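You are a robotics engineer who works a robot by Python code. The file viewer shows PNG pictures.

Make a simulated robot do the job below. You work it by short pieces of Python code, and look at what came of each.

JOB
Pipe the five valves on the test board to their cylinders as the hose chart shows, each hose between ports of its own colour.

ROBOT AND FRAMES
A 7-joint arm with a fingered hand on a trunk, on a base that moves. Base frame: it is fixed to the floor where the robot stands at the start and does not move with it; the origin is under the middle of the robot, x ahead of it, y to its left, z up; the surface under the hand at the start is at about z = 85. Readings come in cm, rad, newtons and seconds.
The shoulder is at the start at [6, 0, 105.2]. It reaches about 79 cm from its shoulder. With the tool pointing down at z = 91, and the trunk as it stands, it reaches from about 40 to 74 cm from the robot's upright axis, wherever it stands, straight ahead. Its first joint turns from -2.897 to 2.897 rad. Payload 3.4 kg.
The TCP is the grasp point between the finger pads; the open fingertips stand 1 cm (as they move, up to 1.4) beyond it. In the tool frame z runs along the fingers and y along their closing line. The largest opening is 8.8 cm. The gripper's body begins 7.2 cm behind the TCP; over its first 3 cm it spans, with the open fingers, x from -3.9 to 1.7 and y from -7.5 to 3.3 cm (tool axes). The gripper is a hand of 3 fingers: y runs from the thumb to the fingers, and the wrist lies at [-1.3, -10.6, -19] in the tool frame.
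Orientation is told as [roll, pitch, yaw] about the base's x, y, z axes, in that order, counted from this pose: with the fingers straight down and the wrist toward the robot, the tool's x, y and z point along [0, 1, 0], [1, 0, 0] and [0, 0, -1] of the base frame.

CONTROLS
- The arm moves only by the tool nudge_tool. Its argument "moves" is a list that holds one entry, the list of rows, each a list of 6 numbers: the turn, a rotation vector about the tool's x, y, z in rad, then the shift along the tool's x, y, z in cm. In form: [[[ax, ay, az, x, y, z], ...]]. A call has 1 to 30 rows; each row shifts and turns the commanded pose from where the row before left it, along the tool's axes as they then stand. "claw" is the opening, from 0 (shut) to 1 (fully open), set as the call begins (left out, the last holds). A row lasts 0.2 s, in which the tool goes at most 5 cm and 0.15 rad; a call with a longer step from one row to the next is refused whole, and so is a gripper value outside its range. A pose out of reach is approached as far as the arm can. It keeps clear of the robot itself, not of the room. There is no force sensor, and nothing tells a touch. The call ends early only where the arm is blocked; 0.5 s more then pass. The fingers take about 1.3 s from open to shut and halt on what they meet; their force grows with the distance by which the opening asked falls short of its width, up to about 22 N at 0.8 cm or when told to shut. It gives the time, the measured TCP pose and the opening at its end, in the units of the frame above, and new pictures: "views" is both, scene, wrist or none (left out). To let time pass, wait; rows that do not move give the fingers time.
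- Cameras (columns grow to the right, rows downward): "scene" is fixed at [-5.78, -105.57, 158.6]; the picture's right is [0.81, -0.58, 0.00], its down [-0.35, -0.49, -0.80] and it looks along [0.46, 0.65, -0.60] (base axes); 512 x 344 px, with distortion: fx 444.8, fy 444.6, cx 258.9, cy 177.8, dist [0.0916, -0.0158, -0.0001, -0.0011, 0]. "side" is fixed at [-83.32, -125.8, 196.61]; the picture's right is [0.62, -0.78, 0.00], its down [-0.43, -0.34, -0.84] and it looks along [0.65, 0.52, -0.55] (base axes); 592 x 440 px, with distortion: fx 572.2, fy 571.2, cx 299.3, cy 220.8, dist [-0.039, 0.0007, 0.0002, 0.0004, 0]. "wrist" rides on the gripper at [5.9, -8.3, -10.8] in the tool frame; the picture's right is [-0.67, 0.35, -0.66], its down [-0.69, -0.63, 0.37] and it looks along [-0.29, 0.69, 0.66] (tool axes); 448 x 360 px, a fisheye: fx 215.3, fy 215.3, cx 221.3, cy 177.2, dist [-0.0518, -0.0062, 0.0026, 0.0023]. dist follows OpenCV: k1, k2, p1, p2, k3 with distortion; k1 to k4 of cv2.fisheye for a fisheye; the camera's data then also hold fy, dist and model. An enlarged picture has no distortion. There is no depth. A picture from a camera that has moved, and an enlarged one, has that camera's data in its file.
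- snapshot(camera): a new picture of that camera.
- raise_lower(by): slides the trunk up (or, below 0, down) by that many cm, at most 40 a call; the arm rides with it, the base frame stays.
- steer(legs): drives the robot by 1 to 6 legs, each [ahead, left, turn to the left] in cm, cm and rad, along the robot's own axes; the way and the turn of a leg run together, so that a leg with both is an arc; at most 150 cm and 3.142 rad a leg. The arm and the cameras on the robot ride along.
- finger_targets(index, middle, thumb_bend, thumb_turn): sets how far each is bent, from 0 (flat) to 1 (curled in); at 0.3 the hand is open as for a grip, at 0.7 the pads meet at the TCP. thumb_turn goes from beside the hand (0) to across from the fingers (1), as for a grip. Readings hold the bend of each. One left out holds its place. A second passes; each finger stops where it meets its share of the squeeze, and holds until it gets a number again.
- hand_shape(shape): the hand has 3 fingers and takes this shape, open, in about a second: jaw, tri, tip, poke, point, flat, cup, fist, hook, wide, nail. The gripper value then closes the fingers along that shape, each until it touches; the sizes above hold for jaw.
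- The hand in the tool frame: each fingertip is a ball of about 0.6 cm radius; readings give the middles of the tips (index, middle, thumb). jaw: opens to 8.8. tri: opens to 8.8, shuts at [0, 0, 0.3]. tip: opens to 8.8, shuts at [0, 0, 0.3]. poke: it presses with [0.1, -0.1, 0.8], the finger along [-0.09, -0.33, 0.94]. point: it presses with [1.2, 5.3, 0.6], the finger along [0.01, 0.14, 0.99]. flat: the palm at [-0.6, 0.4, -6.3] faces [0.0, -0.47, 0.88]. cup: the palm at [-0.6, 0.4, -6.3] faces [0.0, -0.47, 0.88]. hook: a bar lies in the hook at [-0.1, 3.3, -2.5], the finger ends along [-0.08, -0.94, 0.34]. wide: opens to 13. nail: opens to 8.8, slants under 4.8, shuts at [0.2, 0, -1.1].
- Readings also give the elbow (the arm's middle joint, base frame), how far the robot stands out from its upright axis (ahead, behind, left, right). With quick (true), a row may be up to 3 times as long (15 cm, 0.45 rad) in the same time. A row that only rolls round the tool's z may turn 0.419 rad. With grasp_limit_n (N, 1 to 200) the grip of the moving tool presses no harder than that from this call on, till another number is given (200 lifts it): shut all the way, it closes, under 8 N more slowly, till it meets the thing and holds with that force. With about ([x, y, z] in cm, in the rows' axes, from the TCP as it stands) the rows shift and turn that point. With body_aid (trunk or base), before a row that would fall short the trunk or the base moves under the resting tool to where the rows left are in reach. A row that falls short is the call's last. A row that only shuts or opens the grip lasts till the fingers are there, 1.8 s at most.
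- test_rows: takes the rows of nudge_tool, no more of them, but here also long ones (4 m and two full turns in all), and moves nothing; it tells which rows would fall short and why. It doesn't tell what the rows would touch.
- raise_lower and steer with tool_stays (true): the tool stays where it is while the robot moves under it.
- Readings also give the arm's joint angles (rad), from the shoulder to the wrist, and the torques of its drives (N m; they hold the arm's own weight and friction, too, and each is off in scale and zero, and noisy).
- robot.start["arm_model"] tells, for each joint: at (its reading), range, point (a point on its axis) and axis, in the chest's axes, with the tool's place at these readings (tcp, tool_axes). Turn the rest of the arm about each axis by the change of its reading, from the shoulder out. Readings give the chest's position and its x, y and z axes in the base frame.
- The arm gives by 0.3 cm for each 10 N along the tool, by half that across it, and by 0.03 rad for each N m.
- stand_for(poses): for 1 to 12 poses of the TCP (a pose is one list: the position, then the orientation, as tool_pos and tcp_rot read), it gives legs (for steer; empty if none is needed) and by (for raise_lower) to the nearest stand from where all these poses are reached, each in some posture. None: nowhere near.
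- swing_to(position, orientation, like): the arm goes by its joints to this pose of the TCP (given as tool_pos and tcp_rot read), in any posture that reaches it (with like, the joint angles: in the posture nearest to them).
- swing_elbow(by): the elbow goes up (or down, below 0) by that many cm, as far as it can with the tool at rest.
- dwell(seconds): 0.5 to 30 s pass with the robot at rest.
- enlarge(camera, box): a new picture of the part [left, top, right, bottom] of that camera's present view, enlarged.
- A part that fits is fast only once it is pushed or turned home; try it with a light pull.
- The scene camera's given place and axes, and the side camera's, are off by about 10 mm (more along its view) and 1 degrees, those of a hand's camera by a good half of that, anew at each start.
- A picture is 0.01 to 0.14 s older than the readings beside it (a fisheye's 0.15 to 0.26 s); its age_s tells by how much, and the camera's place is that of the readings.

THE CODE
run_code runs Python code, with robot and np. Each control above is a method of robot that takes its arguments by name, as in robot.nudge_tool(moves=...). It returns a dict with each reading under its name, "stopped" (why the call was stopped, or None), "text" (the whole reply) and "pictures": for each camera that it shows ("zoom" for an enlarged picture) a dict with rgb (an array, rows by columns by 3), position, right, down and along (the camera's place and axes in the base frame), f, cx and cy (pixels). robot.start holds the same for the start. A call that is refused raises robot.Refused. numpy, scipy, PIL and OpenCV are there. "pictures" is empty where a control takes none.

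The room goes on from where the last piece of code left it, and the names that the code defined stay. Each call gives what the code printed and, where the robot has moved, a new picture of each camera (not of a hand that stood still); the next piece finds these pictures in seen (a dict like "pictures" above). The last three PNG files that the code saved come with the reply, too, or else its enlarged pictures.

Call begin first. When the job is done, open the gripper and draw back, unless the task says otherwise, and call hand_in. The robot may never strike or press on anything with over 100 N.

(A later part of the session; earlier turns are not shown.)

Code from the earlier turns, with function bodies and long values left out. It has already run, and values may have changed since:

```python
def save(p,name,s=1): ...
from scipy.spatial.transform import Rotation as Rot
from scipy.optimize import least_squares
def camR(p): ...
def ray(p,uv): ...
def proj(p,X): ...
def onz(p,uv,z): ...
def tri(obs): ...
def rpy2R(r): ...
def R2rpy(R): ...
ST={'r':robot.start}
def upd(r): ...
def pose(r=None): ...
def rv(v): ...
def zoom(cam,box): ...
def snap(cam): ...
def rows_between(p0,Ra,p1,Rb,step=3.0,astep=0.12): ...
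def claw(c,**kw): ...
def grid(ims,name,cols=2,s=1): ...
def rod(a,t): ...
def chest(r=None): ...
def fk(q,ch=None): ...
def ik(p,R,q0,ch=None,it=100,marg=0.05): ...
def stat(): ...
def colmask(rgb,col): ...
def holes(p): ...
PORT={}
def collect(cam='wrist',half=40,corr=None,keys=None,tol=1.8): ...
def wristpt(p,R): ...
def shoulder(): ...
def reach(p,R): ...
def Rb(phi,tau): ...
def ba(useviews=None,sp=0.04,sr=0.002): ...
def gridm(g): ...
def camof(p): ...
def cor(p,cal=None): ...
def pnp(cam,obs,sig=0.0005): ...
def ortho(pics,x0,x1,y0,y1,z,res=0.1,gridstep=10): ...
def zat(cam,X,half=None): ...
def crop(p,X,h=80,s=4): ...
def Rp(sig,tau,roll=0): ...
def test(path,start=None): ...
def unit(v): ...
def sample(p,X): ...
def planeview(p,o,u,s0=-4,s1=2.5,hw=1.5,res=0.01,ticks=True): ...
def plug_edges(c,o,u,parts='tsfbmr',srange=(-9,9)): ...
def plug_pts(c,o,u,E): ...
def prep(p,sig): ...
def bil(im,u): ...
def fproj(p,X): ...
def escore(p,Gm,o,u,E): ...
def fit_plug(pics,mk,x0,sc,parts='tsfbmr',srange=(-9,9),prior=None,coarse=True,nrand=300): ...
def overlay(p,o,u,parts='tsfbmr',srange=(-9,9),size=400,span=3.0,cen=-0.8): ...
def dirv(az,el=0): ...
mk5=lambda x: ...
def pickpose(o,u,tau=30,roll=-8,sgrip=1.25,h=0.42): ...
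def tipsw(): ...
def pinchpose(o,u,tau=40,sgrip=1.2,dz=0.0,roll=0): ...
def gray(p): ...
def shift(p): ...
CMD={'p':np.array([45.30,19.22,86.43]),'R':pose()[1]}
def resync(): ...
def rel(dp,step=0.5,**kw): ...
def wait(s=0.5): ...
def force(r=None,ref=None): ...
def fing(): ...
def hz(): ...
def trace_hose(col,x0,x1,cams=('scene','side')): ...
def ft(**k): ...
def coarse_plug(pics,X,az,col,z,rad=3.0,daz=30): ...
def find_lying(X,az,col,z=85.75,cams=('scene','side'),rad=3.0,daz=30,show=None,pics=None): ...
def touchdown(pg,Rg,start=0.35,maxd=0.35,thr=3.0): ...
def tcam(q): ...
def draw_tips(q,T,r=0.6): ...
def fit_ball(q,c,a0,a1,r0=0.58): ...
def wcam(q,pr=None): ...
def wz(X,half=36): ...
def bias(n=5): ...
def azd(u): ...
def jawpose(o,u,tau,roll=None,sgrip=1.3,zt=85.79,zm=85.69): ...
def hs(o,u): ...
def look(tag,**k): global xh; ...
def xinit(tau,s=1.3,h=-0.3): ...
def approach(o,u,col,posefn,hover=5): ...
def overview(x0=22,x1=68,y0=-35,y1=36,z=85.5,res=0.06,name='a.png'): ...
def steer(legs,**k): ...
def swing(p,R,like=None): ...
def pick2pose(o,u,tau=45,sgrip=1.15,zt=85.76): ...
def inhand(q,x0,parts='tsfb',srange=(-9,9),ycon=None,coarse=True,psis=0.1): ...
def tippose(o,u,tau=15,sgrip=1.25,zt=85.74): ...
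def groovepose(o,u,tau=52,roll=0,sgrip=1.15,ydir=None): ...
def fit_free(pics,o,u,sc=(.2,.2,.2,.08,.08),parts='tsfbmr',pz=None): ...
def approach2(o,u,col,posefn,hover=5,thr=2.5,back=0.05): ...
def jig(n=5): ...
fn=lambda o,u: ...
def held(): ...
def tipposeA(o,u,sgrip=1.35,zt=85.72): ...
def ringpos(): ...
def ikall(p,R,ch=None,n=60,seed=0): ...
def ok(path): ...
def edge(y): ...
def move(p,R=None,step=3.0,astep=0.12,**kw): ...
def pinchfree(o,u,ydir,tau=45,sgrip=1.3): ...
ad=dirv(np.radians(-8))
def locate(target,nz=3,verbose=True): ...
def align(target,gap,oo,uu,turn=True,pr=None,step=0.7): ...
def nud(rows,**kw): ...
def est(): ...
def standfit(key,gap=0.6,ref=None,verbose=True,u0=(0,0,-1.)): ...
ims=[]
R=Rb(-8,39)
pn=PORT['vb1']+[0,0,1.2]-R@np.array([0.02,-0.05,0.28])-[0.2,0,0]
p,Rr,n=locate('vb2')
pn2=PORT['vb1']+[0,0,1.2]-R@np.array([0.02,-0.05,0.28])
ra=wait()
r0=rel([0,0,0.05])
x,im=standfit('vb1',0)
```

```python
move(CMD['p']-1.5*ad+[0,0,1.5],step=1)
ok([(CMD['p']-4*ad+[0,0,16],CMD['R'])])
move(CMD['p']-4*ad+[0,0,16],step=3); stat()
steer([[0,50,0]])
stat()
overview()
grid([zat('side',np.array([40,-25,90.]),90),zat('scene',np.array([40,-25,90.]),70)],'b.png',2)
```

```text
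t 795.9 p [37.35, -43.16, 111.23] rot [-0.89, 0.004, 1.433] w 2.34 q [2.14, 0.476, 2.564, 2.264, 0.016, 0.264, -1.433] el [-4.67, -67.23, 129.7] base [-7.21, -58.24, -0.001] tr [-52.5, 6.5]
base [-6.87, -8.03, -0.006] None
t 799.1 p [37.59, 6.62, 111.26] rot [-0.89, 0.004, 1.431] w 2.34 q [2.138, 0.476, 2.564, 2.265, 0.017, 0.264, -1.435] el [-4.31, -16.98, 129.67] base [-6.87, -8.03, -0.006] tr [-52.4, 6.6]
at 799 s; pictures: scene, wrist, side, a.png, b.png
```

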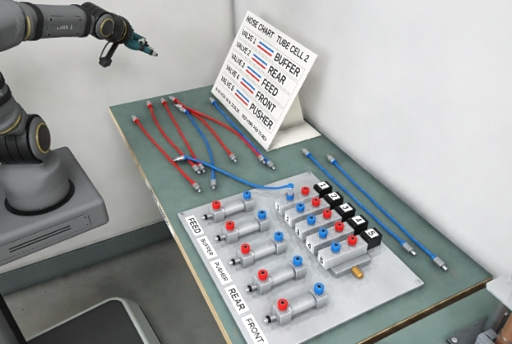

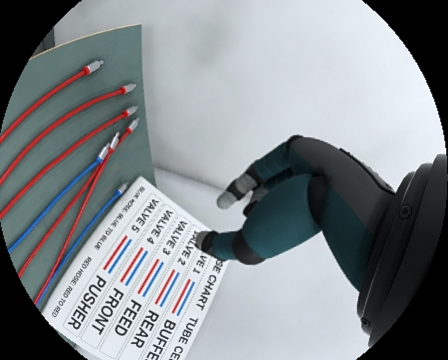

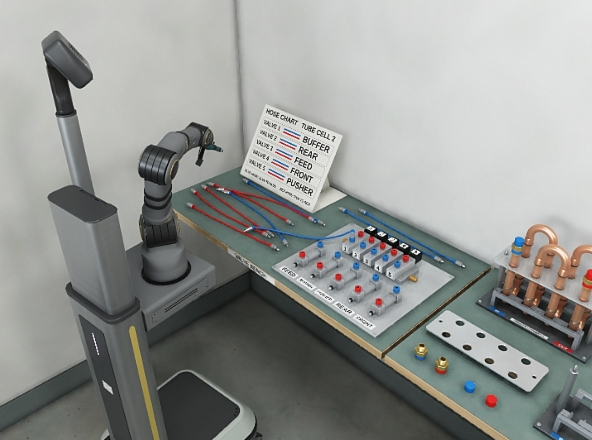

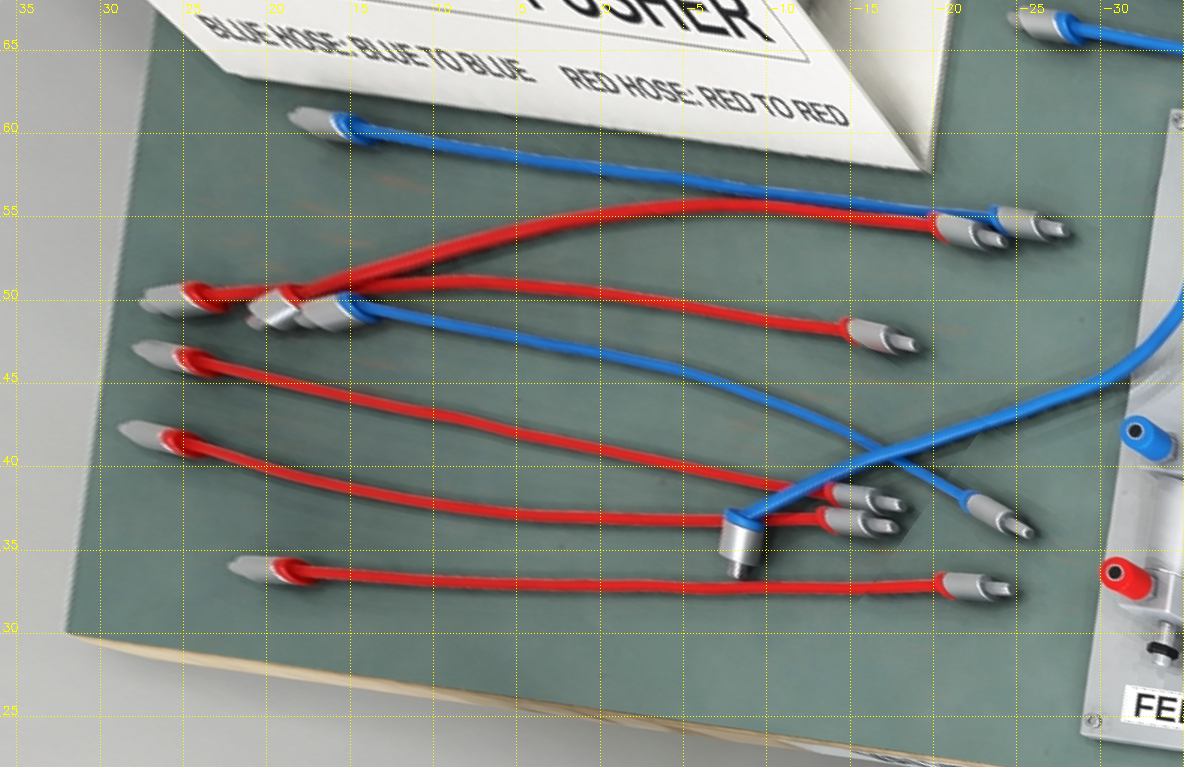

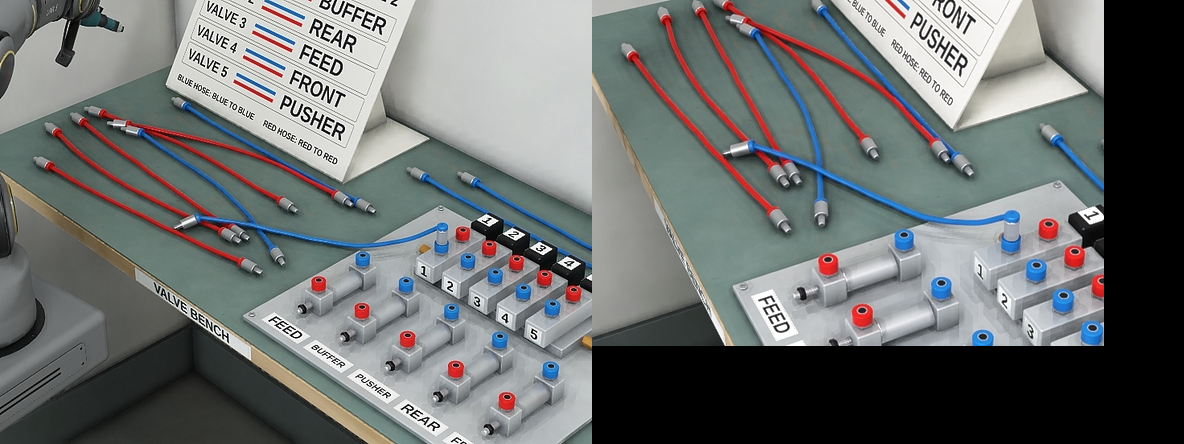

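```python
A=[zat('scene',np.array([36,-8.5,86.]),20),zat('side',np.array([36,-8.5,86.]),24),zat('scene',np.array([49.5,19,86.]),20),zat('side',np.array([49.5,19,86.]),24),wz(np.array([49.5,19,86.]),30)]
grid(A,'a.png',3)
```

```text
at 799 s; pictures: a.png
```

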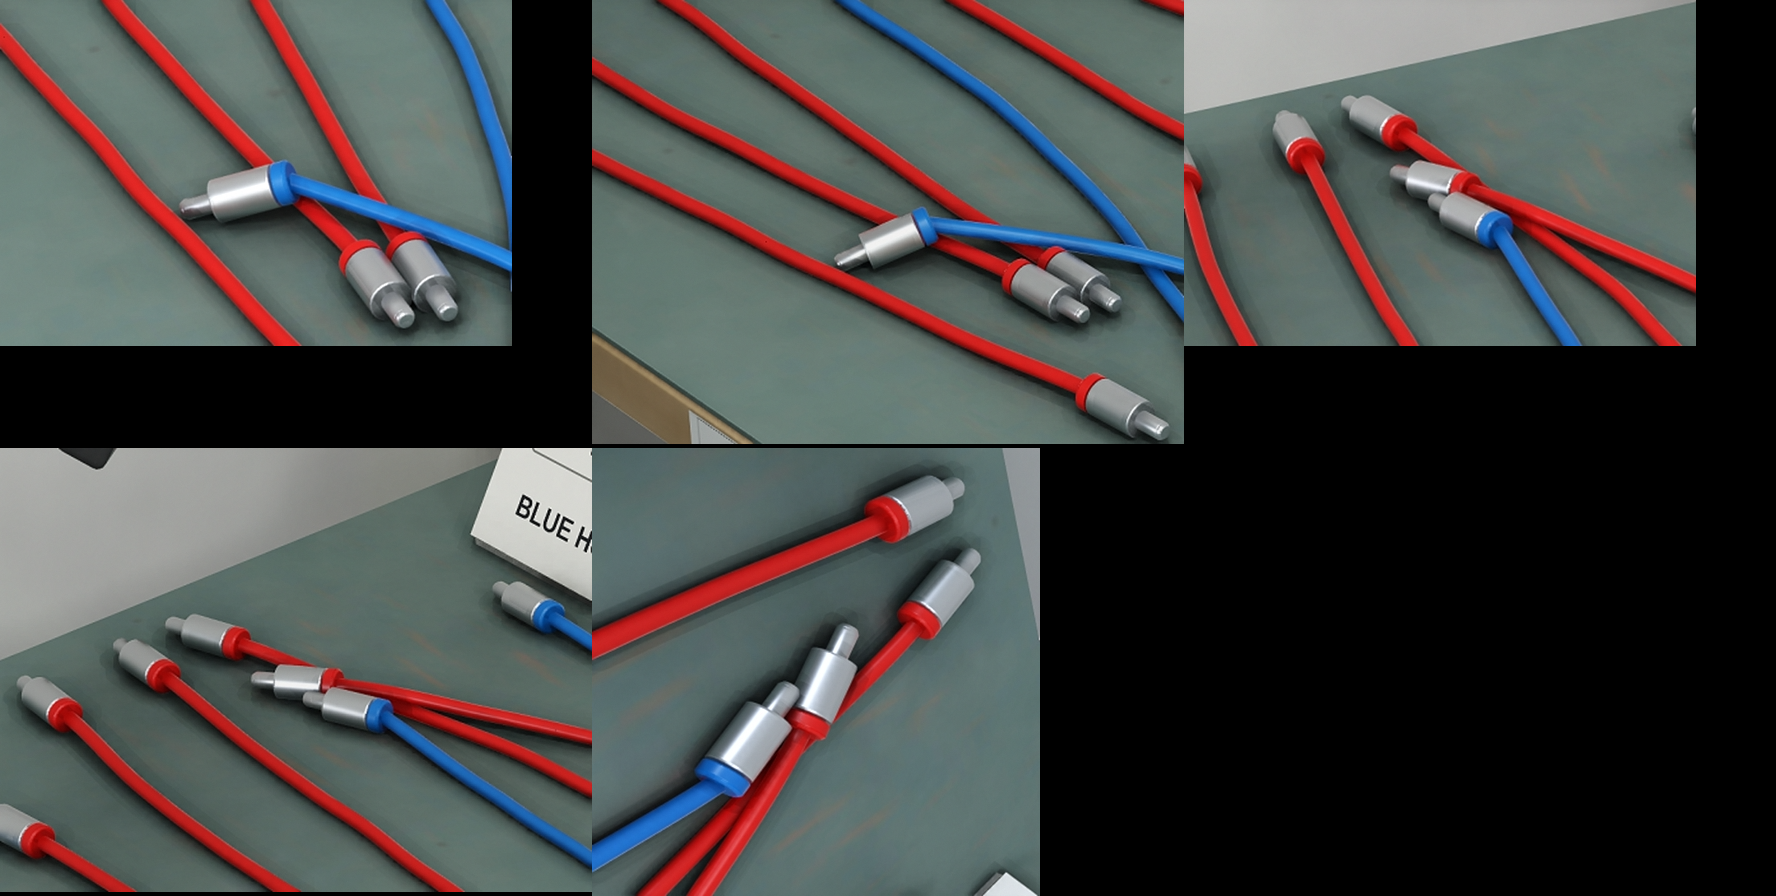

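```python
X=np.array([35.2,-8.5,86.0])
pics=[zat('scene',X),zat('side',X)]
o,u,s=fit_free(pics,np.array([34.1,-8.5,85.85]),unit(np.array([-1,0,-0.2])),sc=(.3,.3,.2,.15,.15)); print(o,u,s)
grid([overlay(p,o,u,size=400) for p in pics],'a.png',2)
pg,Rg=pinchfree(o,u,np.array([0,1.,0]),45,1.4); print(pg,Rg,wristpt(pg,Rg))
print(ikall(pg,Rg))
print(robot.start['arm_model'])
```

```text
[34.5  -8.5  85.63] [-0.75  0.58 -0.33] 0.4952123061112878
[35.66 -9.4  86.34] [[-0.81  0.53 -0.24]
 [ 0.41  0.82  0.41]
 [ 0.41  0.23 -0.88]] [ 35.71 -26.34 100.05]
[(np.float64(0.7673728025762248), np.float64(115.0834760812271), array([ 1.29,  1.12,  1.07,  1.8 ,  0.01,  0.95, -1.34])), (np.float64(0.767364114476087), np.float64(115.03187187813012), array([ 1.29,  1.12,  1.07,  1.8 ,  0.01,  0.95, -1.33])), (np.float64(0.7671549763514462), np.float64(121.28650333481073), array([ 0.93,  0.8 ,  0.58,  1.8 ,  0.6 ,  1.06, -1.75])), (np.float64(0.7670864923095893), np.float64(122.50103919309285), array([ 0.7 ,  0.73,  0.3 ,  1.8 ,  0.8 ,  1.16, -1.88])), (np.float64(0.7670667281734056), np.float64(122.62261957552461), array([ 0.66,  0.72,  0.24,  1.8 ,  0.83,  1.17, -1.9 ])), (np.float64(0.7670411875758665), np.float64(122.8106402924632), array([ 0.56,  0.71,  0.13,  1.8 ,  0.9 ,  1.22, -1.94])), (np.float64(0.7478726667923832), np.float64(122.87646355002208), array([ 0.47,  0.7 ,  0.02,  1.8 ,  0.96,  1.26, -1.97])), (np.float64(0.6892320194636974), np.float64(122.87606013396704), array([ 0.46,  0.7 ,  0.01,  1.8 , -2.17, -1.26,  1.17])), (np.float64(0.6514557651176842), np.float64(122.85192657651142), array([ 0.52,  0.7 ,  0.08,  1.8 , -2.21, -1.24,  1.19])), (np.float64(0.6387659882820551), np.float64(122.83475806962623), array([ 0.54,  0.7 ,  0.1 ,  1.8 , -2.22, -1.23,  1.19])), (np.float64(0.6193821843359801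), np.float64(122.49995616514376), array([ 0.21,  0.72, -0.29,  1.8 ,  1.13,  1.39, -2.05])), (np.float64(0.466327739271007), np.float64(121.13080920999008), array([-0.04,  0.81, -0.6 ,  1.8 , -1.85, -1.54,  1.03])), (np.float64(0.41703052388864403), np.float64(116.5815368657214), array([-1.9 , -1.05, -2.15,  1.8 ,  0.13,  0.95, -1.42])), (np.float64(0.40231217206812575), np.float64(120.3054847198896), array([-0.13,  0.85, -0.7 ,  1.8 ,  1.35,  1.6 , -2.12])), (np.float64(0.23895614562499956), np.float64(119.1861798507796), array([-2.03, -0.92, -2.33,  1.8 ,  0.37,  0.99, -1.59])), (np.float64(0.20695102585452774), np.float64(117.02615238286614), array([-0.32,  1.03, -0.97,  1.8 , -1.6 , -1.8 ,  0.99])), (np.float64(0.050000000000000044), np.float64(113.63534150025224), array([-0.42,  1.18, -1.13,  1.8 ,  1.7 ,  1.96, -2.14])), (np.float64(0.04999999999999982), np.float64(118.81330875633162), array([-2.  , -0.94, -2.3 ,  1.8 , -2.81, -0.98,  1.57])), (np.float64(0.04999999999999982), np.float64(120.94563394594488), array([-2.17, -0.82, -2.52,  1.8 ,  0.56,  1.04, -1.73])), (np.float64(0.04999999999999982), np.float64(116.67452259802408), array([ 2.81, -1.04,  2.16,  1.8 , -1.58, -1.82,  0.99]))]
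{'at': [0.92799, -0.01257, -0.11729, 1.66819, 0.59289, 1.19293, -1.18682], 'range': [[-2.86234, 2.86234], [-1.46608, 2.05949], [-2.56563, 2.56563], [0.03491, 2.56563], [-2.86234, 2.86234], [-2.00713, 2.00713], [-3.00197, 3.00197]], 'point': [[6.06, -0.01, -15.32], [6.07, -0.01, 0.03], [6.01, 0.06, 7.84], [7.61, -2.72, 26.11], [12.72, -11.54, 28.67], [23.28, -29.75, 26.87], [27.49, -29.75, 21.28]], 'axis': [[-0.0006, 0.0001, -1.0], [0.8004, 0.5995, -0.0004], [-0.0068, 0.0099, 0.9999], [0.8651, 0.5017, 0.001], [0.4999, -0.8619, -0.0854], [0.7409, 0.3745, 0.5576], [0.6013, -0.0001, -0.799]], 'slides': [False, False, False, False, False, False, False], 'tcp': [33.86, -28.48, 7.88], 'tool_axes': [[0.0001, 1.0, 0.0], [1.0, -0.0001, -0.0006], [-0.0006, 0.0, -1.0]]}
at 799 s; pictures: a.png
```

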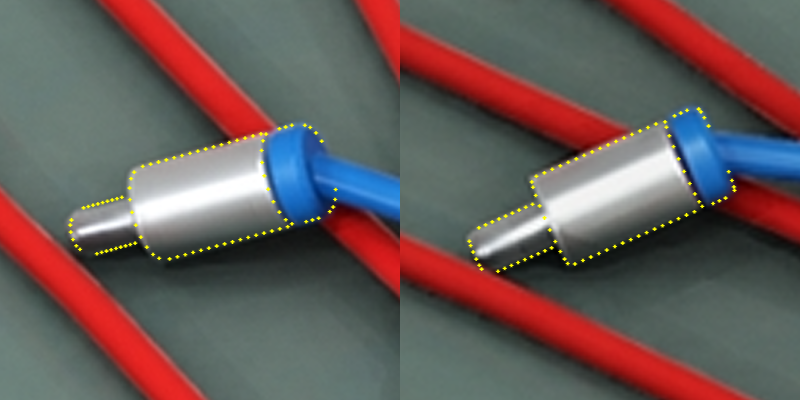

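```python
o1,u1=o.copy(),u.copy()
def pf(o,u,tau=45,sgrip=1.4):
    return pinchfree(o,u,unit(np.cross(u,[0,0,1.])),tau,sgrip)
pg,Rg=pf(o1,u1); print(pg,Rg,wristpt(pg,Rg))
sol=ikall(pg+[0,0,14],Rg,n=30); print([(round(a,2),round(b),c.round(2)) for a,b,c in sol[:4]])
swing(pg+[0,0,14],Rg,like=[0.7,0.5,0.3,1.8,0.8,1.16,-1.88]); stat()
if ok([(pg,Rg)]):
    move(pg+[0,0,5],Rg); move(pg+[0,0,2.0],Rg,step=1.5); wait()
    w=wz(o1-u1); pics=[w,zat('scene',o1-u1),zat('side',o1-u1)]
    print(fit_free(pics[:1],o1,u1)); o2,u2,s=fit_free(pics,o1,u1); print(o2,u2,s)
    grid([overlay(p,o2,u2,size=400) for p in pics],'a.png',3)
```

```text
[35.69 -9.36 86.33] [[-0.71  0.61 -0.34]
 [ 0.55  0.79  0.27]
 [ 0.43  0.   -0.9 ]] [ 36.65 -23.51 102.89]
[(np.float64(0.82), 123, array([ 1.37,  0.8 ,  1.36,  1.75, -0.01,  1.16, -0.87])), (np.float64(0.82), 125, array([ 1.29,  0.63,  1.18,  1.75,  0.21,  1.18, -1.03])), (np.float64(0.72), 124, array([-1.79, -0.74, -1.83,  1.75,  0.06,  1.16, -0.92])), (np.float64(0.66), 129, array([ 0.55,  0.33,  0.2 ,  1.75,  0.7 ,  1.34, -1.38]))]
t 803.0 p [35.62, -9.49, 100.42] rot [0.445, 0.0, 0.92] w 2.34 q [0.302, 0.326, -0.093, 1.74, 0.777, 1.395, -1.436] el [10.17, -12.03, 128.26] base [-6.87, -8.05, -0.005] tr [-52.4, 6.6]
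(array([34.07, -8.69, 85.74]), array([-0.77,  0.55, -0.33]), np.float64(0.44658189429379136))
[34.43 -8.58 85.7 ] [-0.78  0.54 -0.31] 0.3409362889750406
at 805 s; pictures: scene, wrist, side, a.png
```

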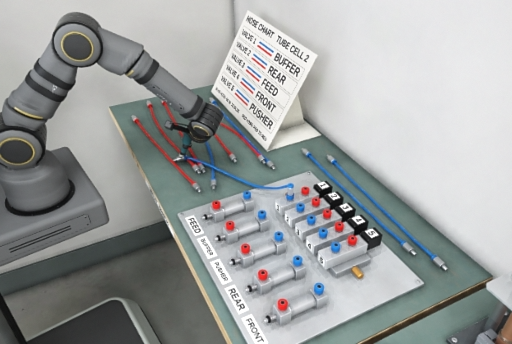

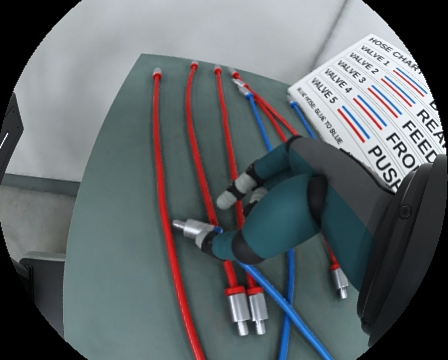

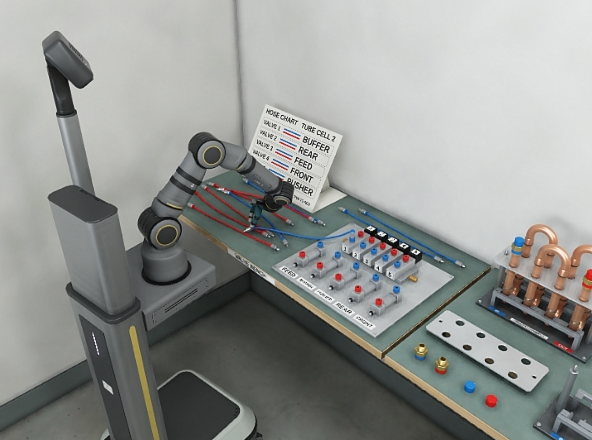

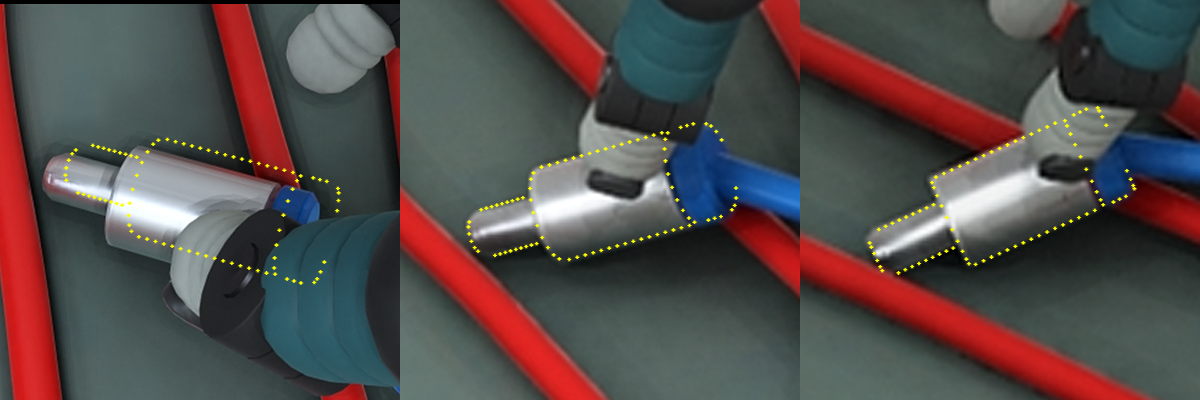

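```python
o2,u2=np.array([34.07,-8.69,85.74]),unit(np.array([-0.77,0.55,-0.33]))
pg,Rg=pf(o2,u2,45,1.5); pg=pg-bias(3)
move(pg+[0,0,1.0],Rg,step=0.7); r0=move(pg+[0,0,0.4],Rg,step=0.5); r=move(pg,Rg,step=0.3); print(force(r,r0),tipsw())
claw(0.0,grasp_limit_n=10); wait(); print(held())
ims=[]; xh=xinit(45,1.5,0); oo,uu=look('closed')
if held():
    rel([0,0,1.5],step=0.6); rel([0,0,3],step=1.2); oo,uu=look('lift')
    ims.append(zat('scene',CMD['p']))
grid(ims,'a.png',3)
```

```text
[ 0.2   1.03 -1.29] [[ 36.29  -7.84  86.05]
 [ 37.18 -11.1   89.73]
 [ 34.14 -10.92  86.17]]
True
closed t 809.3 o [ 1.1  -0.31  1.39] h,s [-0.24  1.76] tau,psi [43.8  -5.84] sc 0.44 w 0.7 [[0.21, 0.94, 0.38], [-0.72, -0.36, -4.58], [-0.15, -1.19, 0.2]]
lift t 811.6 o [ 1.18 -0.18  1.49] h,s [-0.28  1.88] tau,psi [43.12 -2.55] sc 0.28 w 0.57 [[0.21, 0.94, 0.38], [-0.73, -0.14, -4.92], [0.13, -1.18, 0.23]]
at 812 s; pictures: scene, wrist, side, a.png
```

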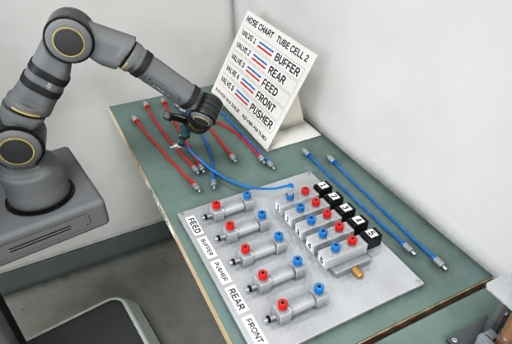

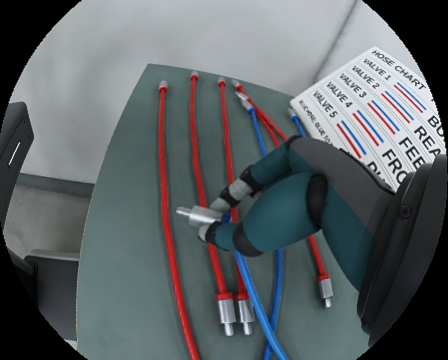

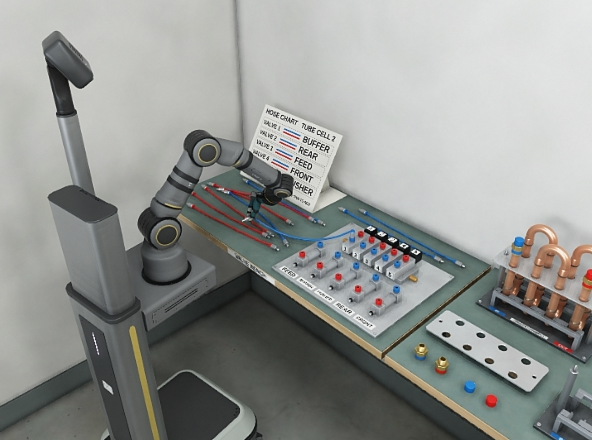

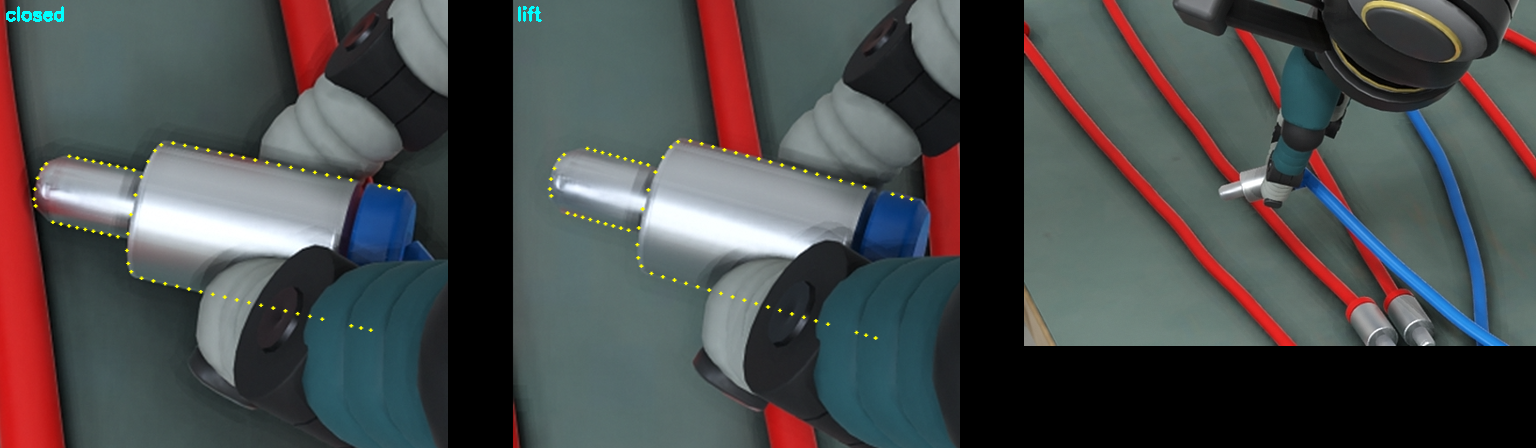

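```python
ims=[]
def slerp(Ra,Rc,t): return Ra@rv(Rot.from_matrix(Ra.T@Rc).as_rotvec()*t)
pa,Ra=CMD['p'].copy(),CMD['R'].copy(); pb=np.array([34,-15,97.]); Rc=Rb(-30,43)
if ok([(pb,Rc)]):
    for t in (0.33,0.66,1.0):
        move(pa+(pb-pa)*t,slerp(Ra,Rc,t),step=1.5,astep=0.08); oo,uu=look('t%.1f'%t)
        if not held(): print('lost'); break
    ims.append(zat('scene',CMD['p']+[3,-5,-3],60)); ims.append(zat('side',CMD['p']+[3,-5,-3],60)); stat()
grid(ims,'a.png',3)
```

```text
NOT OK: would fall short: row 1 (row 1: joint 4, 7 at its end (1 is at the shoulder); short by 0.8 cm and 0.122 rad; the last pose is in reach with the trunk moved by -5.0 cm; with body_aid the robot looks for a place from which the rows are in reach)
fingertips at the last pose, as now bent (base frame): [[34.6, -14.3, 96.6], [31.2, -13.6, 100.9], [33.5, -16.1, 96.7]]
Traceback (most recent call last):
  File "code90", line 9, in <module>
    grid(ims,'a.png',3)
    ~~~~^^^^^^^^^^^^^^^
  File "code6", line 15, in grid
    h=max(i.shape[0] for i in ims); w=max(i.shape[1] for i in ims); rows=(len(ims)+cols-1)//cols
ValueError: max() iterable argument is empty
at 812 s; pictures: scene, wrist, side
```

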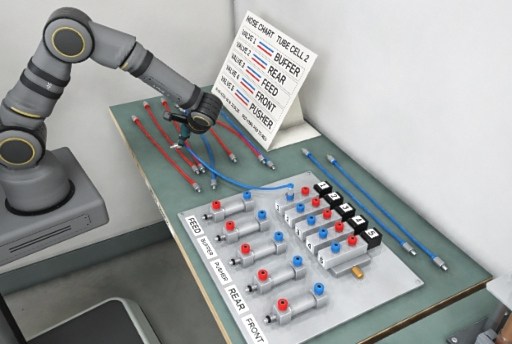

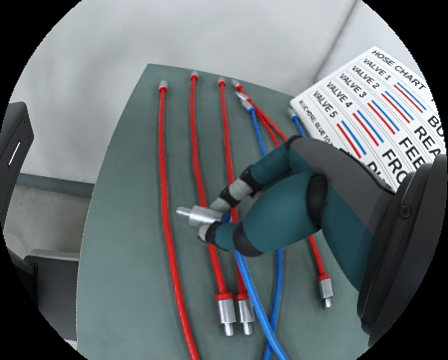

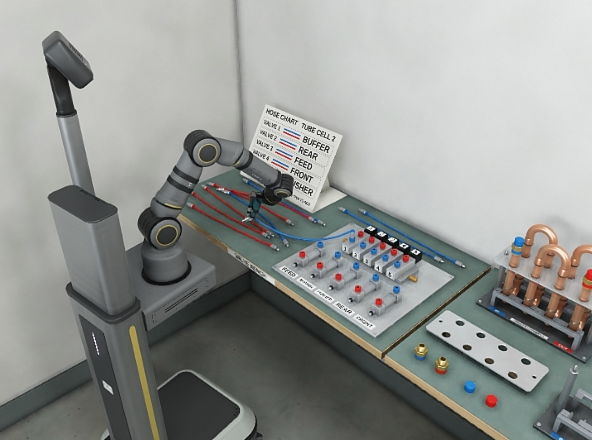

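```python
ims=[]
pa,Ra=CMD['p'].copy(),CMD['R'].copy(); 
path=[(np.array([35,-16,95.]),slerp(Ra,Rb(-25,43),0.33)),(np.array([34,-25,98.]),slerp(Ra,Rb(-25,43),0.66)),(np.array([33,-34,100.]),Rb(-25,43))]
print(test(path+[(np.array([35,-44,99.]),Rb(0,43)),(PORT['cb2']+[0,0,2],Rb(0,43))]))
if ok(path):
    for i,(p_,R_) in enumerate(path):
        move(p_,R_,step=1.5,astep=0.08); oo,uu=look('w%d'%i)
        if not held(): print('lost'); break
    ims.append(zat('scene',CMD['p']+[3,-5,-3],60)); ims.append(zat('side',CMD['p']+[3,-5,-3],60)); stat()
    grid(ims,'a.png',3)
```

```text
every row is in reach
fingertips at the last pose, as now bent (base frame): [[38.0, -43.9, 92.0], [34.8, -45.0, 96.3], [38.0, -46.0, 92.2]]
w0 t 813.3 o [ 1.22 -0.11  1.46] h,s [-0.22  1.89] tau,psi [43.41 -0.21] sc 0.40 w 0.5 [[0.21, 0.94, 0.38], [-0.73, -0.14, -4.92], [0.22, -1.17, 0.34]]
lost
t 813.3 p [34.99, -16.04, 95.0] rot [0.026, -0.021, 1.011] w 0.5 q [0.382, 0.244, -0.145, 1.972, 0.813, 1.098, -1.981] el [7.64, -12.75, 129.48] base [-6.87, -8.05, -0.005] tr [-52.4, 6.6]
at 813 s; pictures: scene, wrist, side, a.png
```

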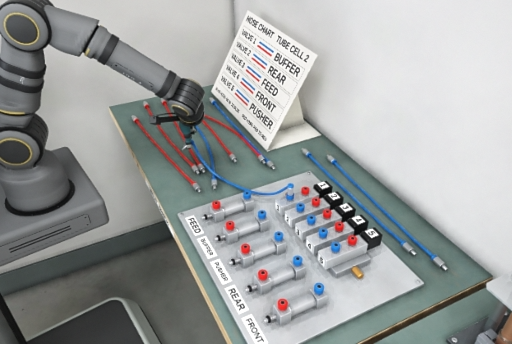

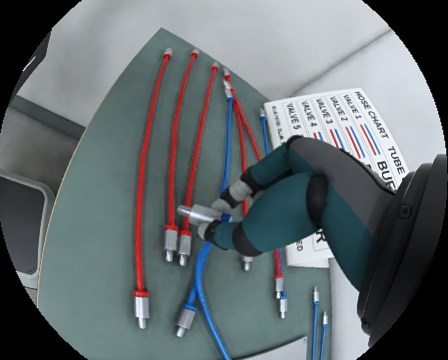

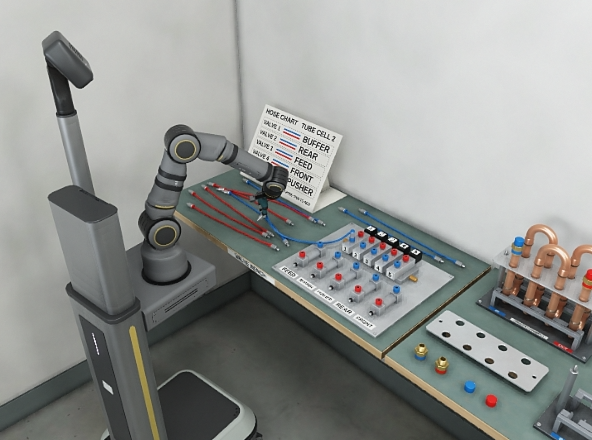

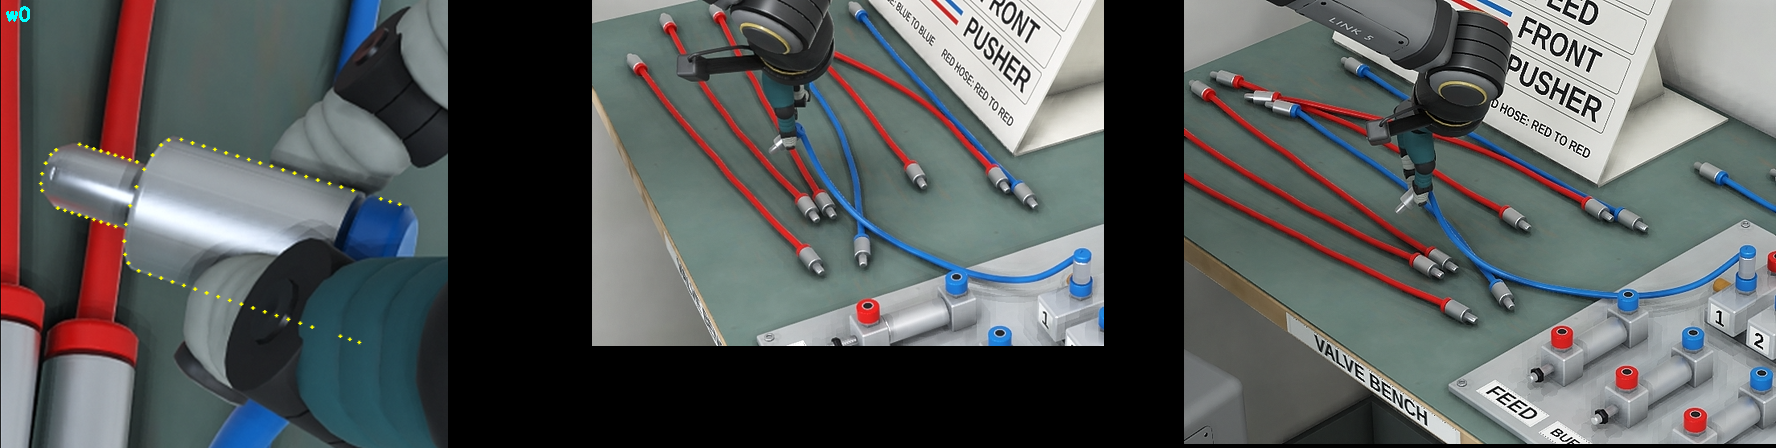

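```python
def held():
    T=np.array(ST['r']['fingertips']); return T[0,1]-T[2,1]>1.6 and ST['r']['width']>0.25
ims=[]
for i,(p_,R_) in enumerate(path[1:]):
    move(p_,R_,step=1.5,astep=0.08); oo,uu=look('w%d'%i)
    if not held(): print('lost'); break
ims.append(zat('scene',CMD['p']+[3,-5,-3],60)); ims.append(zat('side',CMD['p']+[3,-5,-3],60)); stat()
grid(ims,'a.png',4)
```

```text
w0 t 815.2 o [ 0.97 -0.13  1.65] h,s [-0.3   1.89] tau,psi [50.44 -0.87] sc 0.28 w 0.36 [[0.34, 0.85, 0.41], [-0.73, -0.14, -4.92], [0.0, -1.17, 0.38]]
w1 t 819.9 o [0.71 0.03 1.52] h,s [0.61 1.57] tau,psi [86.17 -0.67] sc 0.27 w 0.36 [[0.34, 0.85, 0.41], [-0.73, -0.14, -4.92], [-0.11, -1.11, 0.27]]
t 819.9 p [33.06, -34.05, 99.97] rot [-0.818, 0.0, 1.135] w 0.36 q [2.243, 0.922, 1.559, 2.044, 0.012, 0.663, -2.337] el [-11.18, -26.91, 120.55] base [-6.87, -8.05, -0.005] tr [-52.4, 6.6]
at 820 s; pictures: scene, wrist, side
```

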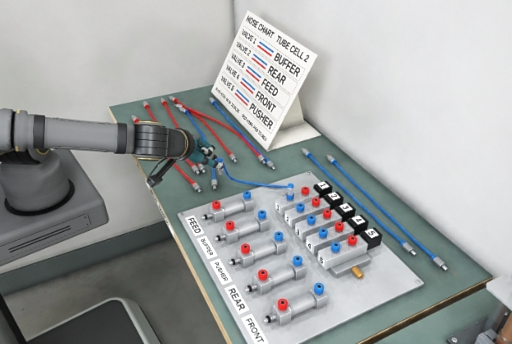

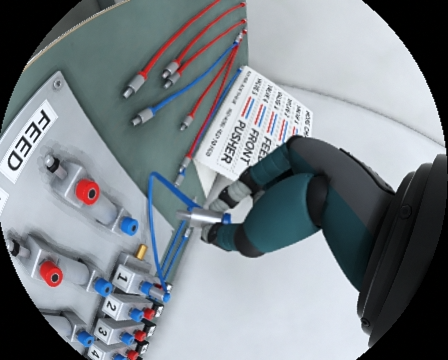

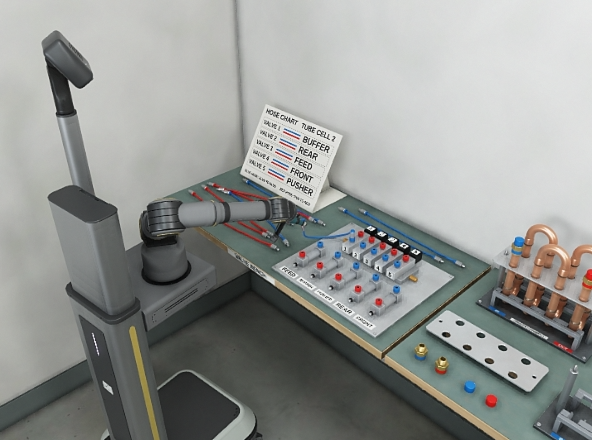

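```python
grid(ims,'a.png',2)
```

```text
at 820 s; pictures: a.png
```

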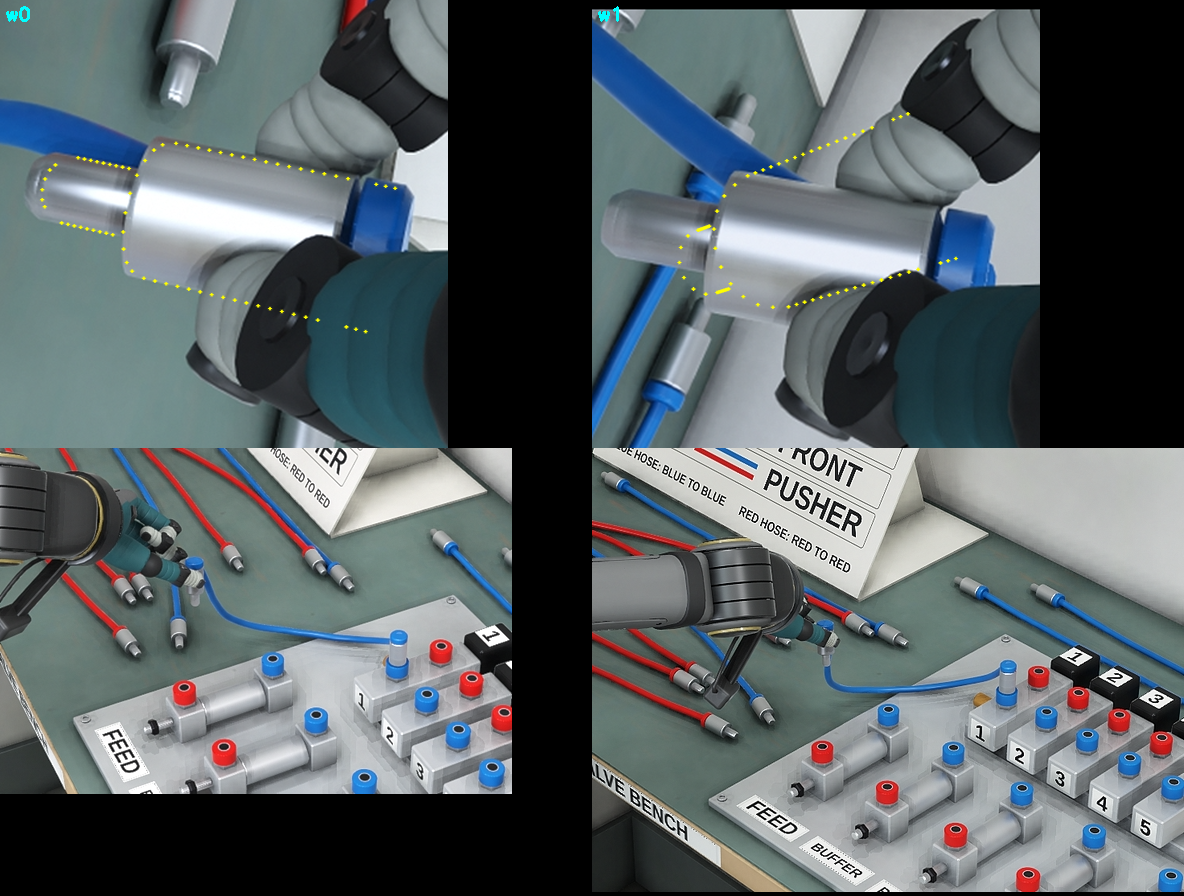

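```python
def inhand(q,x0,parts='tsfb',ycon=None,psis=0.06,taus=0.15,extra=(),nrand=400):
    t=tcam(q); T=np.array(ST['r']['fingertips'])
    if ycon is None: ycon=(T[0,1]+T[2,1])/2+0.07
    cm=T[[0,2]].mean(0)
    def mk(x): return x[:3],np.array([np.cos(x[3])*np.cos(x[4]),np.sin(x[4]),np.sin(x[3])*np.cos(x[4])])
    def prior(x):
        oo,uu=mk(x); c=oo+uu*((cm-oo)@uu); d=c-cm
        return 0.5*(((c[1]-ycon)/0.15)**2+(x[4]/psis)**2+((x[3]-x0[3])/taus)**2+(d[0]**2+d[2]**2)/0.3**2)
    res=[]
    for k,dt in enumerate((0,-0.15,0.15)):
        s0=np.array(x0,float); s0[3]+=dt
        if k: 
            u0=mk(x0)[1]; s0[:3]=x0[:3]+(mk(s0)[1]-u0)*((x0[:3]-cm)@u0)
        x,s=fit_plug([t],mk,s0,[.2,.05,.2,.1,.02],parts,(-9,9),prior,True,nrand=nrand); res.append((s,x))
        if s>0.38: break
    s,x=max(res,key=lambda a:a[0]); oo,uu=mk(x)
    return x,oo,uu,s,overlay(t,oo,uu,parts,(-9,9),size=400,span=2.4)
ims=[]; xh=xinit(43,1.9,-0.25); xh[1]=-0.1
path=[(np.array([34.5,-42,99.]),Rb(-10,43)),(PORT['cb2']+[0,0,5.2]-[1.2,0,0]*np.ones(3)*0,Rb(0,43))]
if ok(path):
    for i,(p_,R_) in enumerate(path):
        move(p_,R_,step=1.5,astep=0.08)
    wait(); oo,uu=look('hover'); stat()
    ims.append(zat('scene',CMD['p']+[0,0,-3])); ims.append(zat('side',CMD['p']+[0,0,-3]))
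    pr=locate('cb2'); print(pr[0]+pr[1]@(oo+1.2*uu)-PORT['cb2'],pr[1]@uu)
    grid(ims,'a.png',3)
```

```text
hover t 823.4 o [ 1.1  -0.28  1.36] h,s [-0.13  1.74] tau,psi [46.77 -1.47] sc 0.30 w 0.36 [[0.34, 0.85, 0.41], [-0.73, -0.14, -4.92], [-0.11, -1.11, 0.27]]
t 823.4 p [37.77, -44.8, 95.68] rot [-0.821, -0.001, 1.57] w 0.36 q [1.56, 1.307, 1.264, 0.956, -0.176, 1.436, -2.648] el [2.52, -33.5, 110.91] base [-6.87, -8.05, -0.005] tr [-52.4, 6.6]
  locate ['cb2', 'cb1', 'cb3', 'cr2'] d [ 0.25  0.08 -0.02] rot mrad [ 0.78  0.57 -0.43] res 0.2
[ 0.57 -0.28  2.25] [ 0.07 -0.02 -1.  ]
at 823 s; pictures: scene, wrist, side, a.png
```

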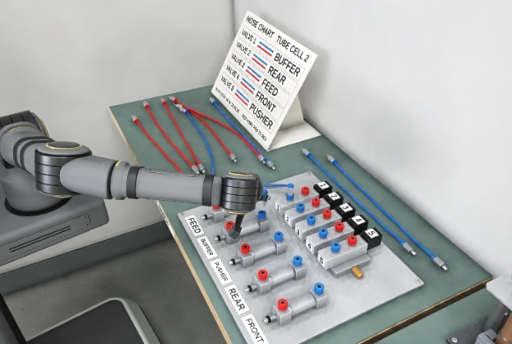

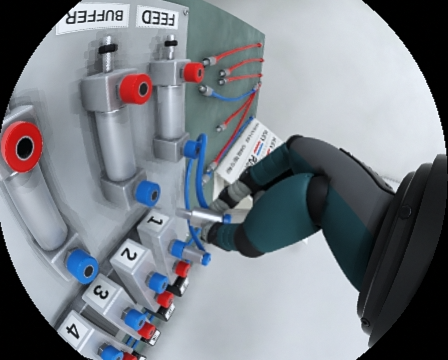

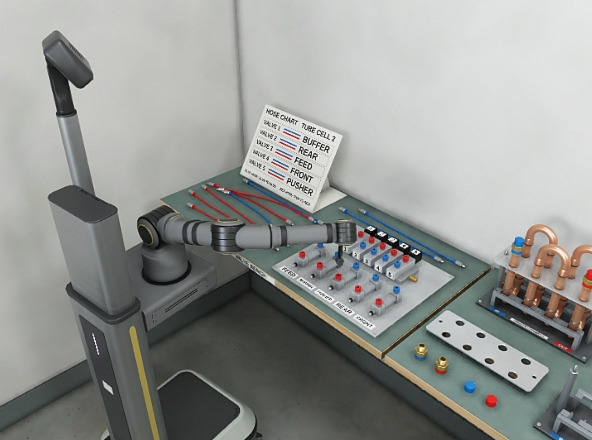

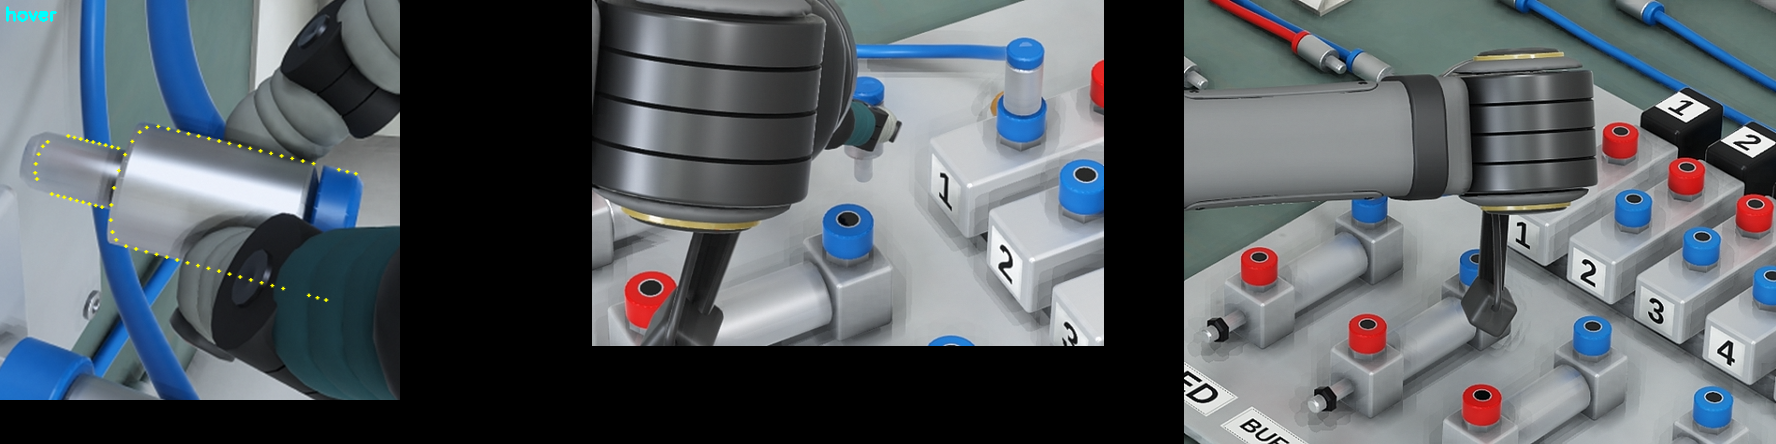

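```python
def refine(pics,mk,x0,prior,parts='tsfb',rngs=(0.3,0.25,0.2,0.15,0.1,0.08,0.06,0.05,0.04),srange=(-9,9),wts=None):
    "edge search along the normals + robust least squares; prior(x) gives residuals"
    x=np.array(x0,float); o,u=mk(x); wts=wts or [1]*len(pics)
    Gs=[prep(p,max(0.8,0.018*p['f']/np.linalg.norm(o-p['position']))) for p in pics]
    for rg in rngs:
        o,u=mk(x); obs=[]
        for p,G,wp in zip(pics,Gs,wts):
            E=plug_edges(p['position'],o,u,parts,srange); X,T=plug_pts(p['position'],o,u,E); a=fproj(p,X); t=fproj(p,X+0.01*T)-a; t/=np.linalg.norm(t,axis=1,keepdims=True)+1e-12
            n=np.c_[t[:,1],-t[:,0]]; k=p['f']/np.linalg.norm(o-p['position']); ds=np.linspace(-rg,rg,41)
            S=a[:,None]+n[:,None]*ds[None,:,None]*k; g=bil(G,S.reshape(-1,2)).reshape(len(a),41,6)
            gn=np.linalg.norm(g[...,:3]*n[:,None,:1]+g[...,3:]*n[:,None,1:],axis=2); gt=np.linalg.norm(g[...,:3]*t[:,None,:1]+g[...,3:]*t[:,None,1:],axis=2)
            ge=np.maximum(gn-gt,0); pk=np.zeros_like(ge,bool); pk[:,1:-1]=(gn[:,1:-1]>=gn[:,:-2])&(gn[:,1:-1]>=gn[:,2:])
            sc=pk*ge/(ge+8)*np.exp(-0.5*(ds/rg*0.9)**2); j=sc.argmax(1); ii=np.arange(len(a)); w=np.sqrt(E[2])*pk[ii,j]*ge[ii,j]/(ge[ii,j]+8)*wp
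            obs.append((p,E,S[ii,j],n,w,k))
        sg=max(0.015,rg/4)
        def f(y):
            o,u=mk(y); r=[]
            for p,E,q,n,w,k in obs:
                d=((fproj(p,plug_pts(p['position'],o,u,E)[0])-q)*n).sum(1)/k/sg; r.append(w*np.sign(d)*np.sqrt(np.log1p(d*d)))
            return np.r_[np.concatenate(r),prior(y)]
        x=least_squares(f,x,max_nfev=12,diff_step=None,x_scale=0.1).x
    o,u=mk(x); good=[];W=[]
    for p,E,q,n,w,k in obs:
        d=((fproj(p,plug_pts(p['position'],o,u,E)[0])-q)*n).sum(1)/k; good.append(w*np.exp(-0.5*(d/0.02)**2))
    return x,np.concatenate(good).mean()-0.005*np.sum(np.square(prior(x)))
def mkh(x): return x[:3],np.array([np.cos(x[3])*np.cos(x[4]),np.sin(x[4]),np.sin(x[3])*np.cos(x[4])])
def inhand(q,x0,parts='tsfbm',ycon=None,psis=0.06,taus=0.25,extra=(),dts=(0,-0.2,0.2)):
    t=tcam(q); T=np.array(ST['r']['fingertips'])
    if ycon is None: ycon=(T[0,1]+T[2,1])/2+0.03
    cm=T[[0,2]].mean(0)
    def prior(x):
        oo,uu=mkh(x); c=oo+uu*((cm-oo)@uu); d=c-cm
        return np.array([(c[1]-ycon)/0.12,x[4]/psis,(x[3]-x0[3])/taus,d[0]/0.3,d[2]/0.3])
    res=[]
    for dt in dts:
        s0=np.array(x0,float); s0[3]+=dt; u0=mkh(x0)[1]; s0[:3]=x0[:3]+(mkh(s0)[1]-u0)*((x0[:3]-cm)@u0)
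        x,s=refine([t]+list(extra),mkh,s0,prior,parts); res.append((s,x))
    s,x=max(res,key=lambda a:a[0]); oo,uu=mkh(x); inhand.all=res
    return x,oo,uu,s,overlay(t,oo,uu,parts,(-9,9),size=400,span=2.4)
import time
ims=[]; t0=time.time()
for i in range(2):
    oo,uu=look('hover'); print([(round(s,2),x.round(2)) for s,x in inhand.all],time.time()-t0)
grid(ims,'a.png',2,1.5)
```

```text
hover t 823.4 o [ 1.27 -0.41  1.24] h,s [-0.21  1.76] tau,psi [37.62 -7.63] sc 0.47 w 0.36 [[0.34, 0.85, 0.41], [-0.73, -0.14, -4.92], [-0.11, -1.11, 0.27]]
[(np.float64(0.47), array([ 1.27, -0.41,  1.24,  0.66, -0.13])), (np.float64(0.47), array([ 1.27, -0.41,  1.24,  0.66, -0.13])), (np.float64(0.47), array([ 1.27, -0.42,  1.24,  0.66, -0.13]))] 2.1027793884277344
hover t 823.4 o [ 1.27 -0.41  1.24] h,s [-0.21  1.76] tau,psi [37.56 -7.68] sc 0.48 w 0.36 [[0.34, 0.85, 0.41], [-0.73, -0.14, -4.92], [-0.11, -1.11, 0.27]]
[(np.float64(0.48), array([ 1.27, -0.41,  1.24,  0.66, -0.13])), (np.float64(0.48), array([ 1.27, -0.41,  1.24,  0.66, -0.13])), (np.float64(0.48), array([ 1.27, -0.42,  1.24,  0.66, -0.13]))] 4.271729946136475
at 823 s; pictures: a.png
```

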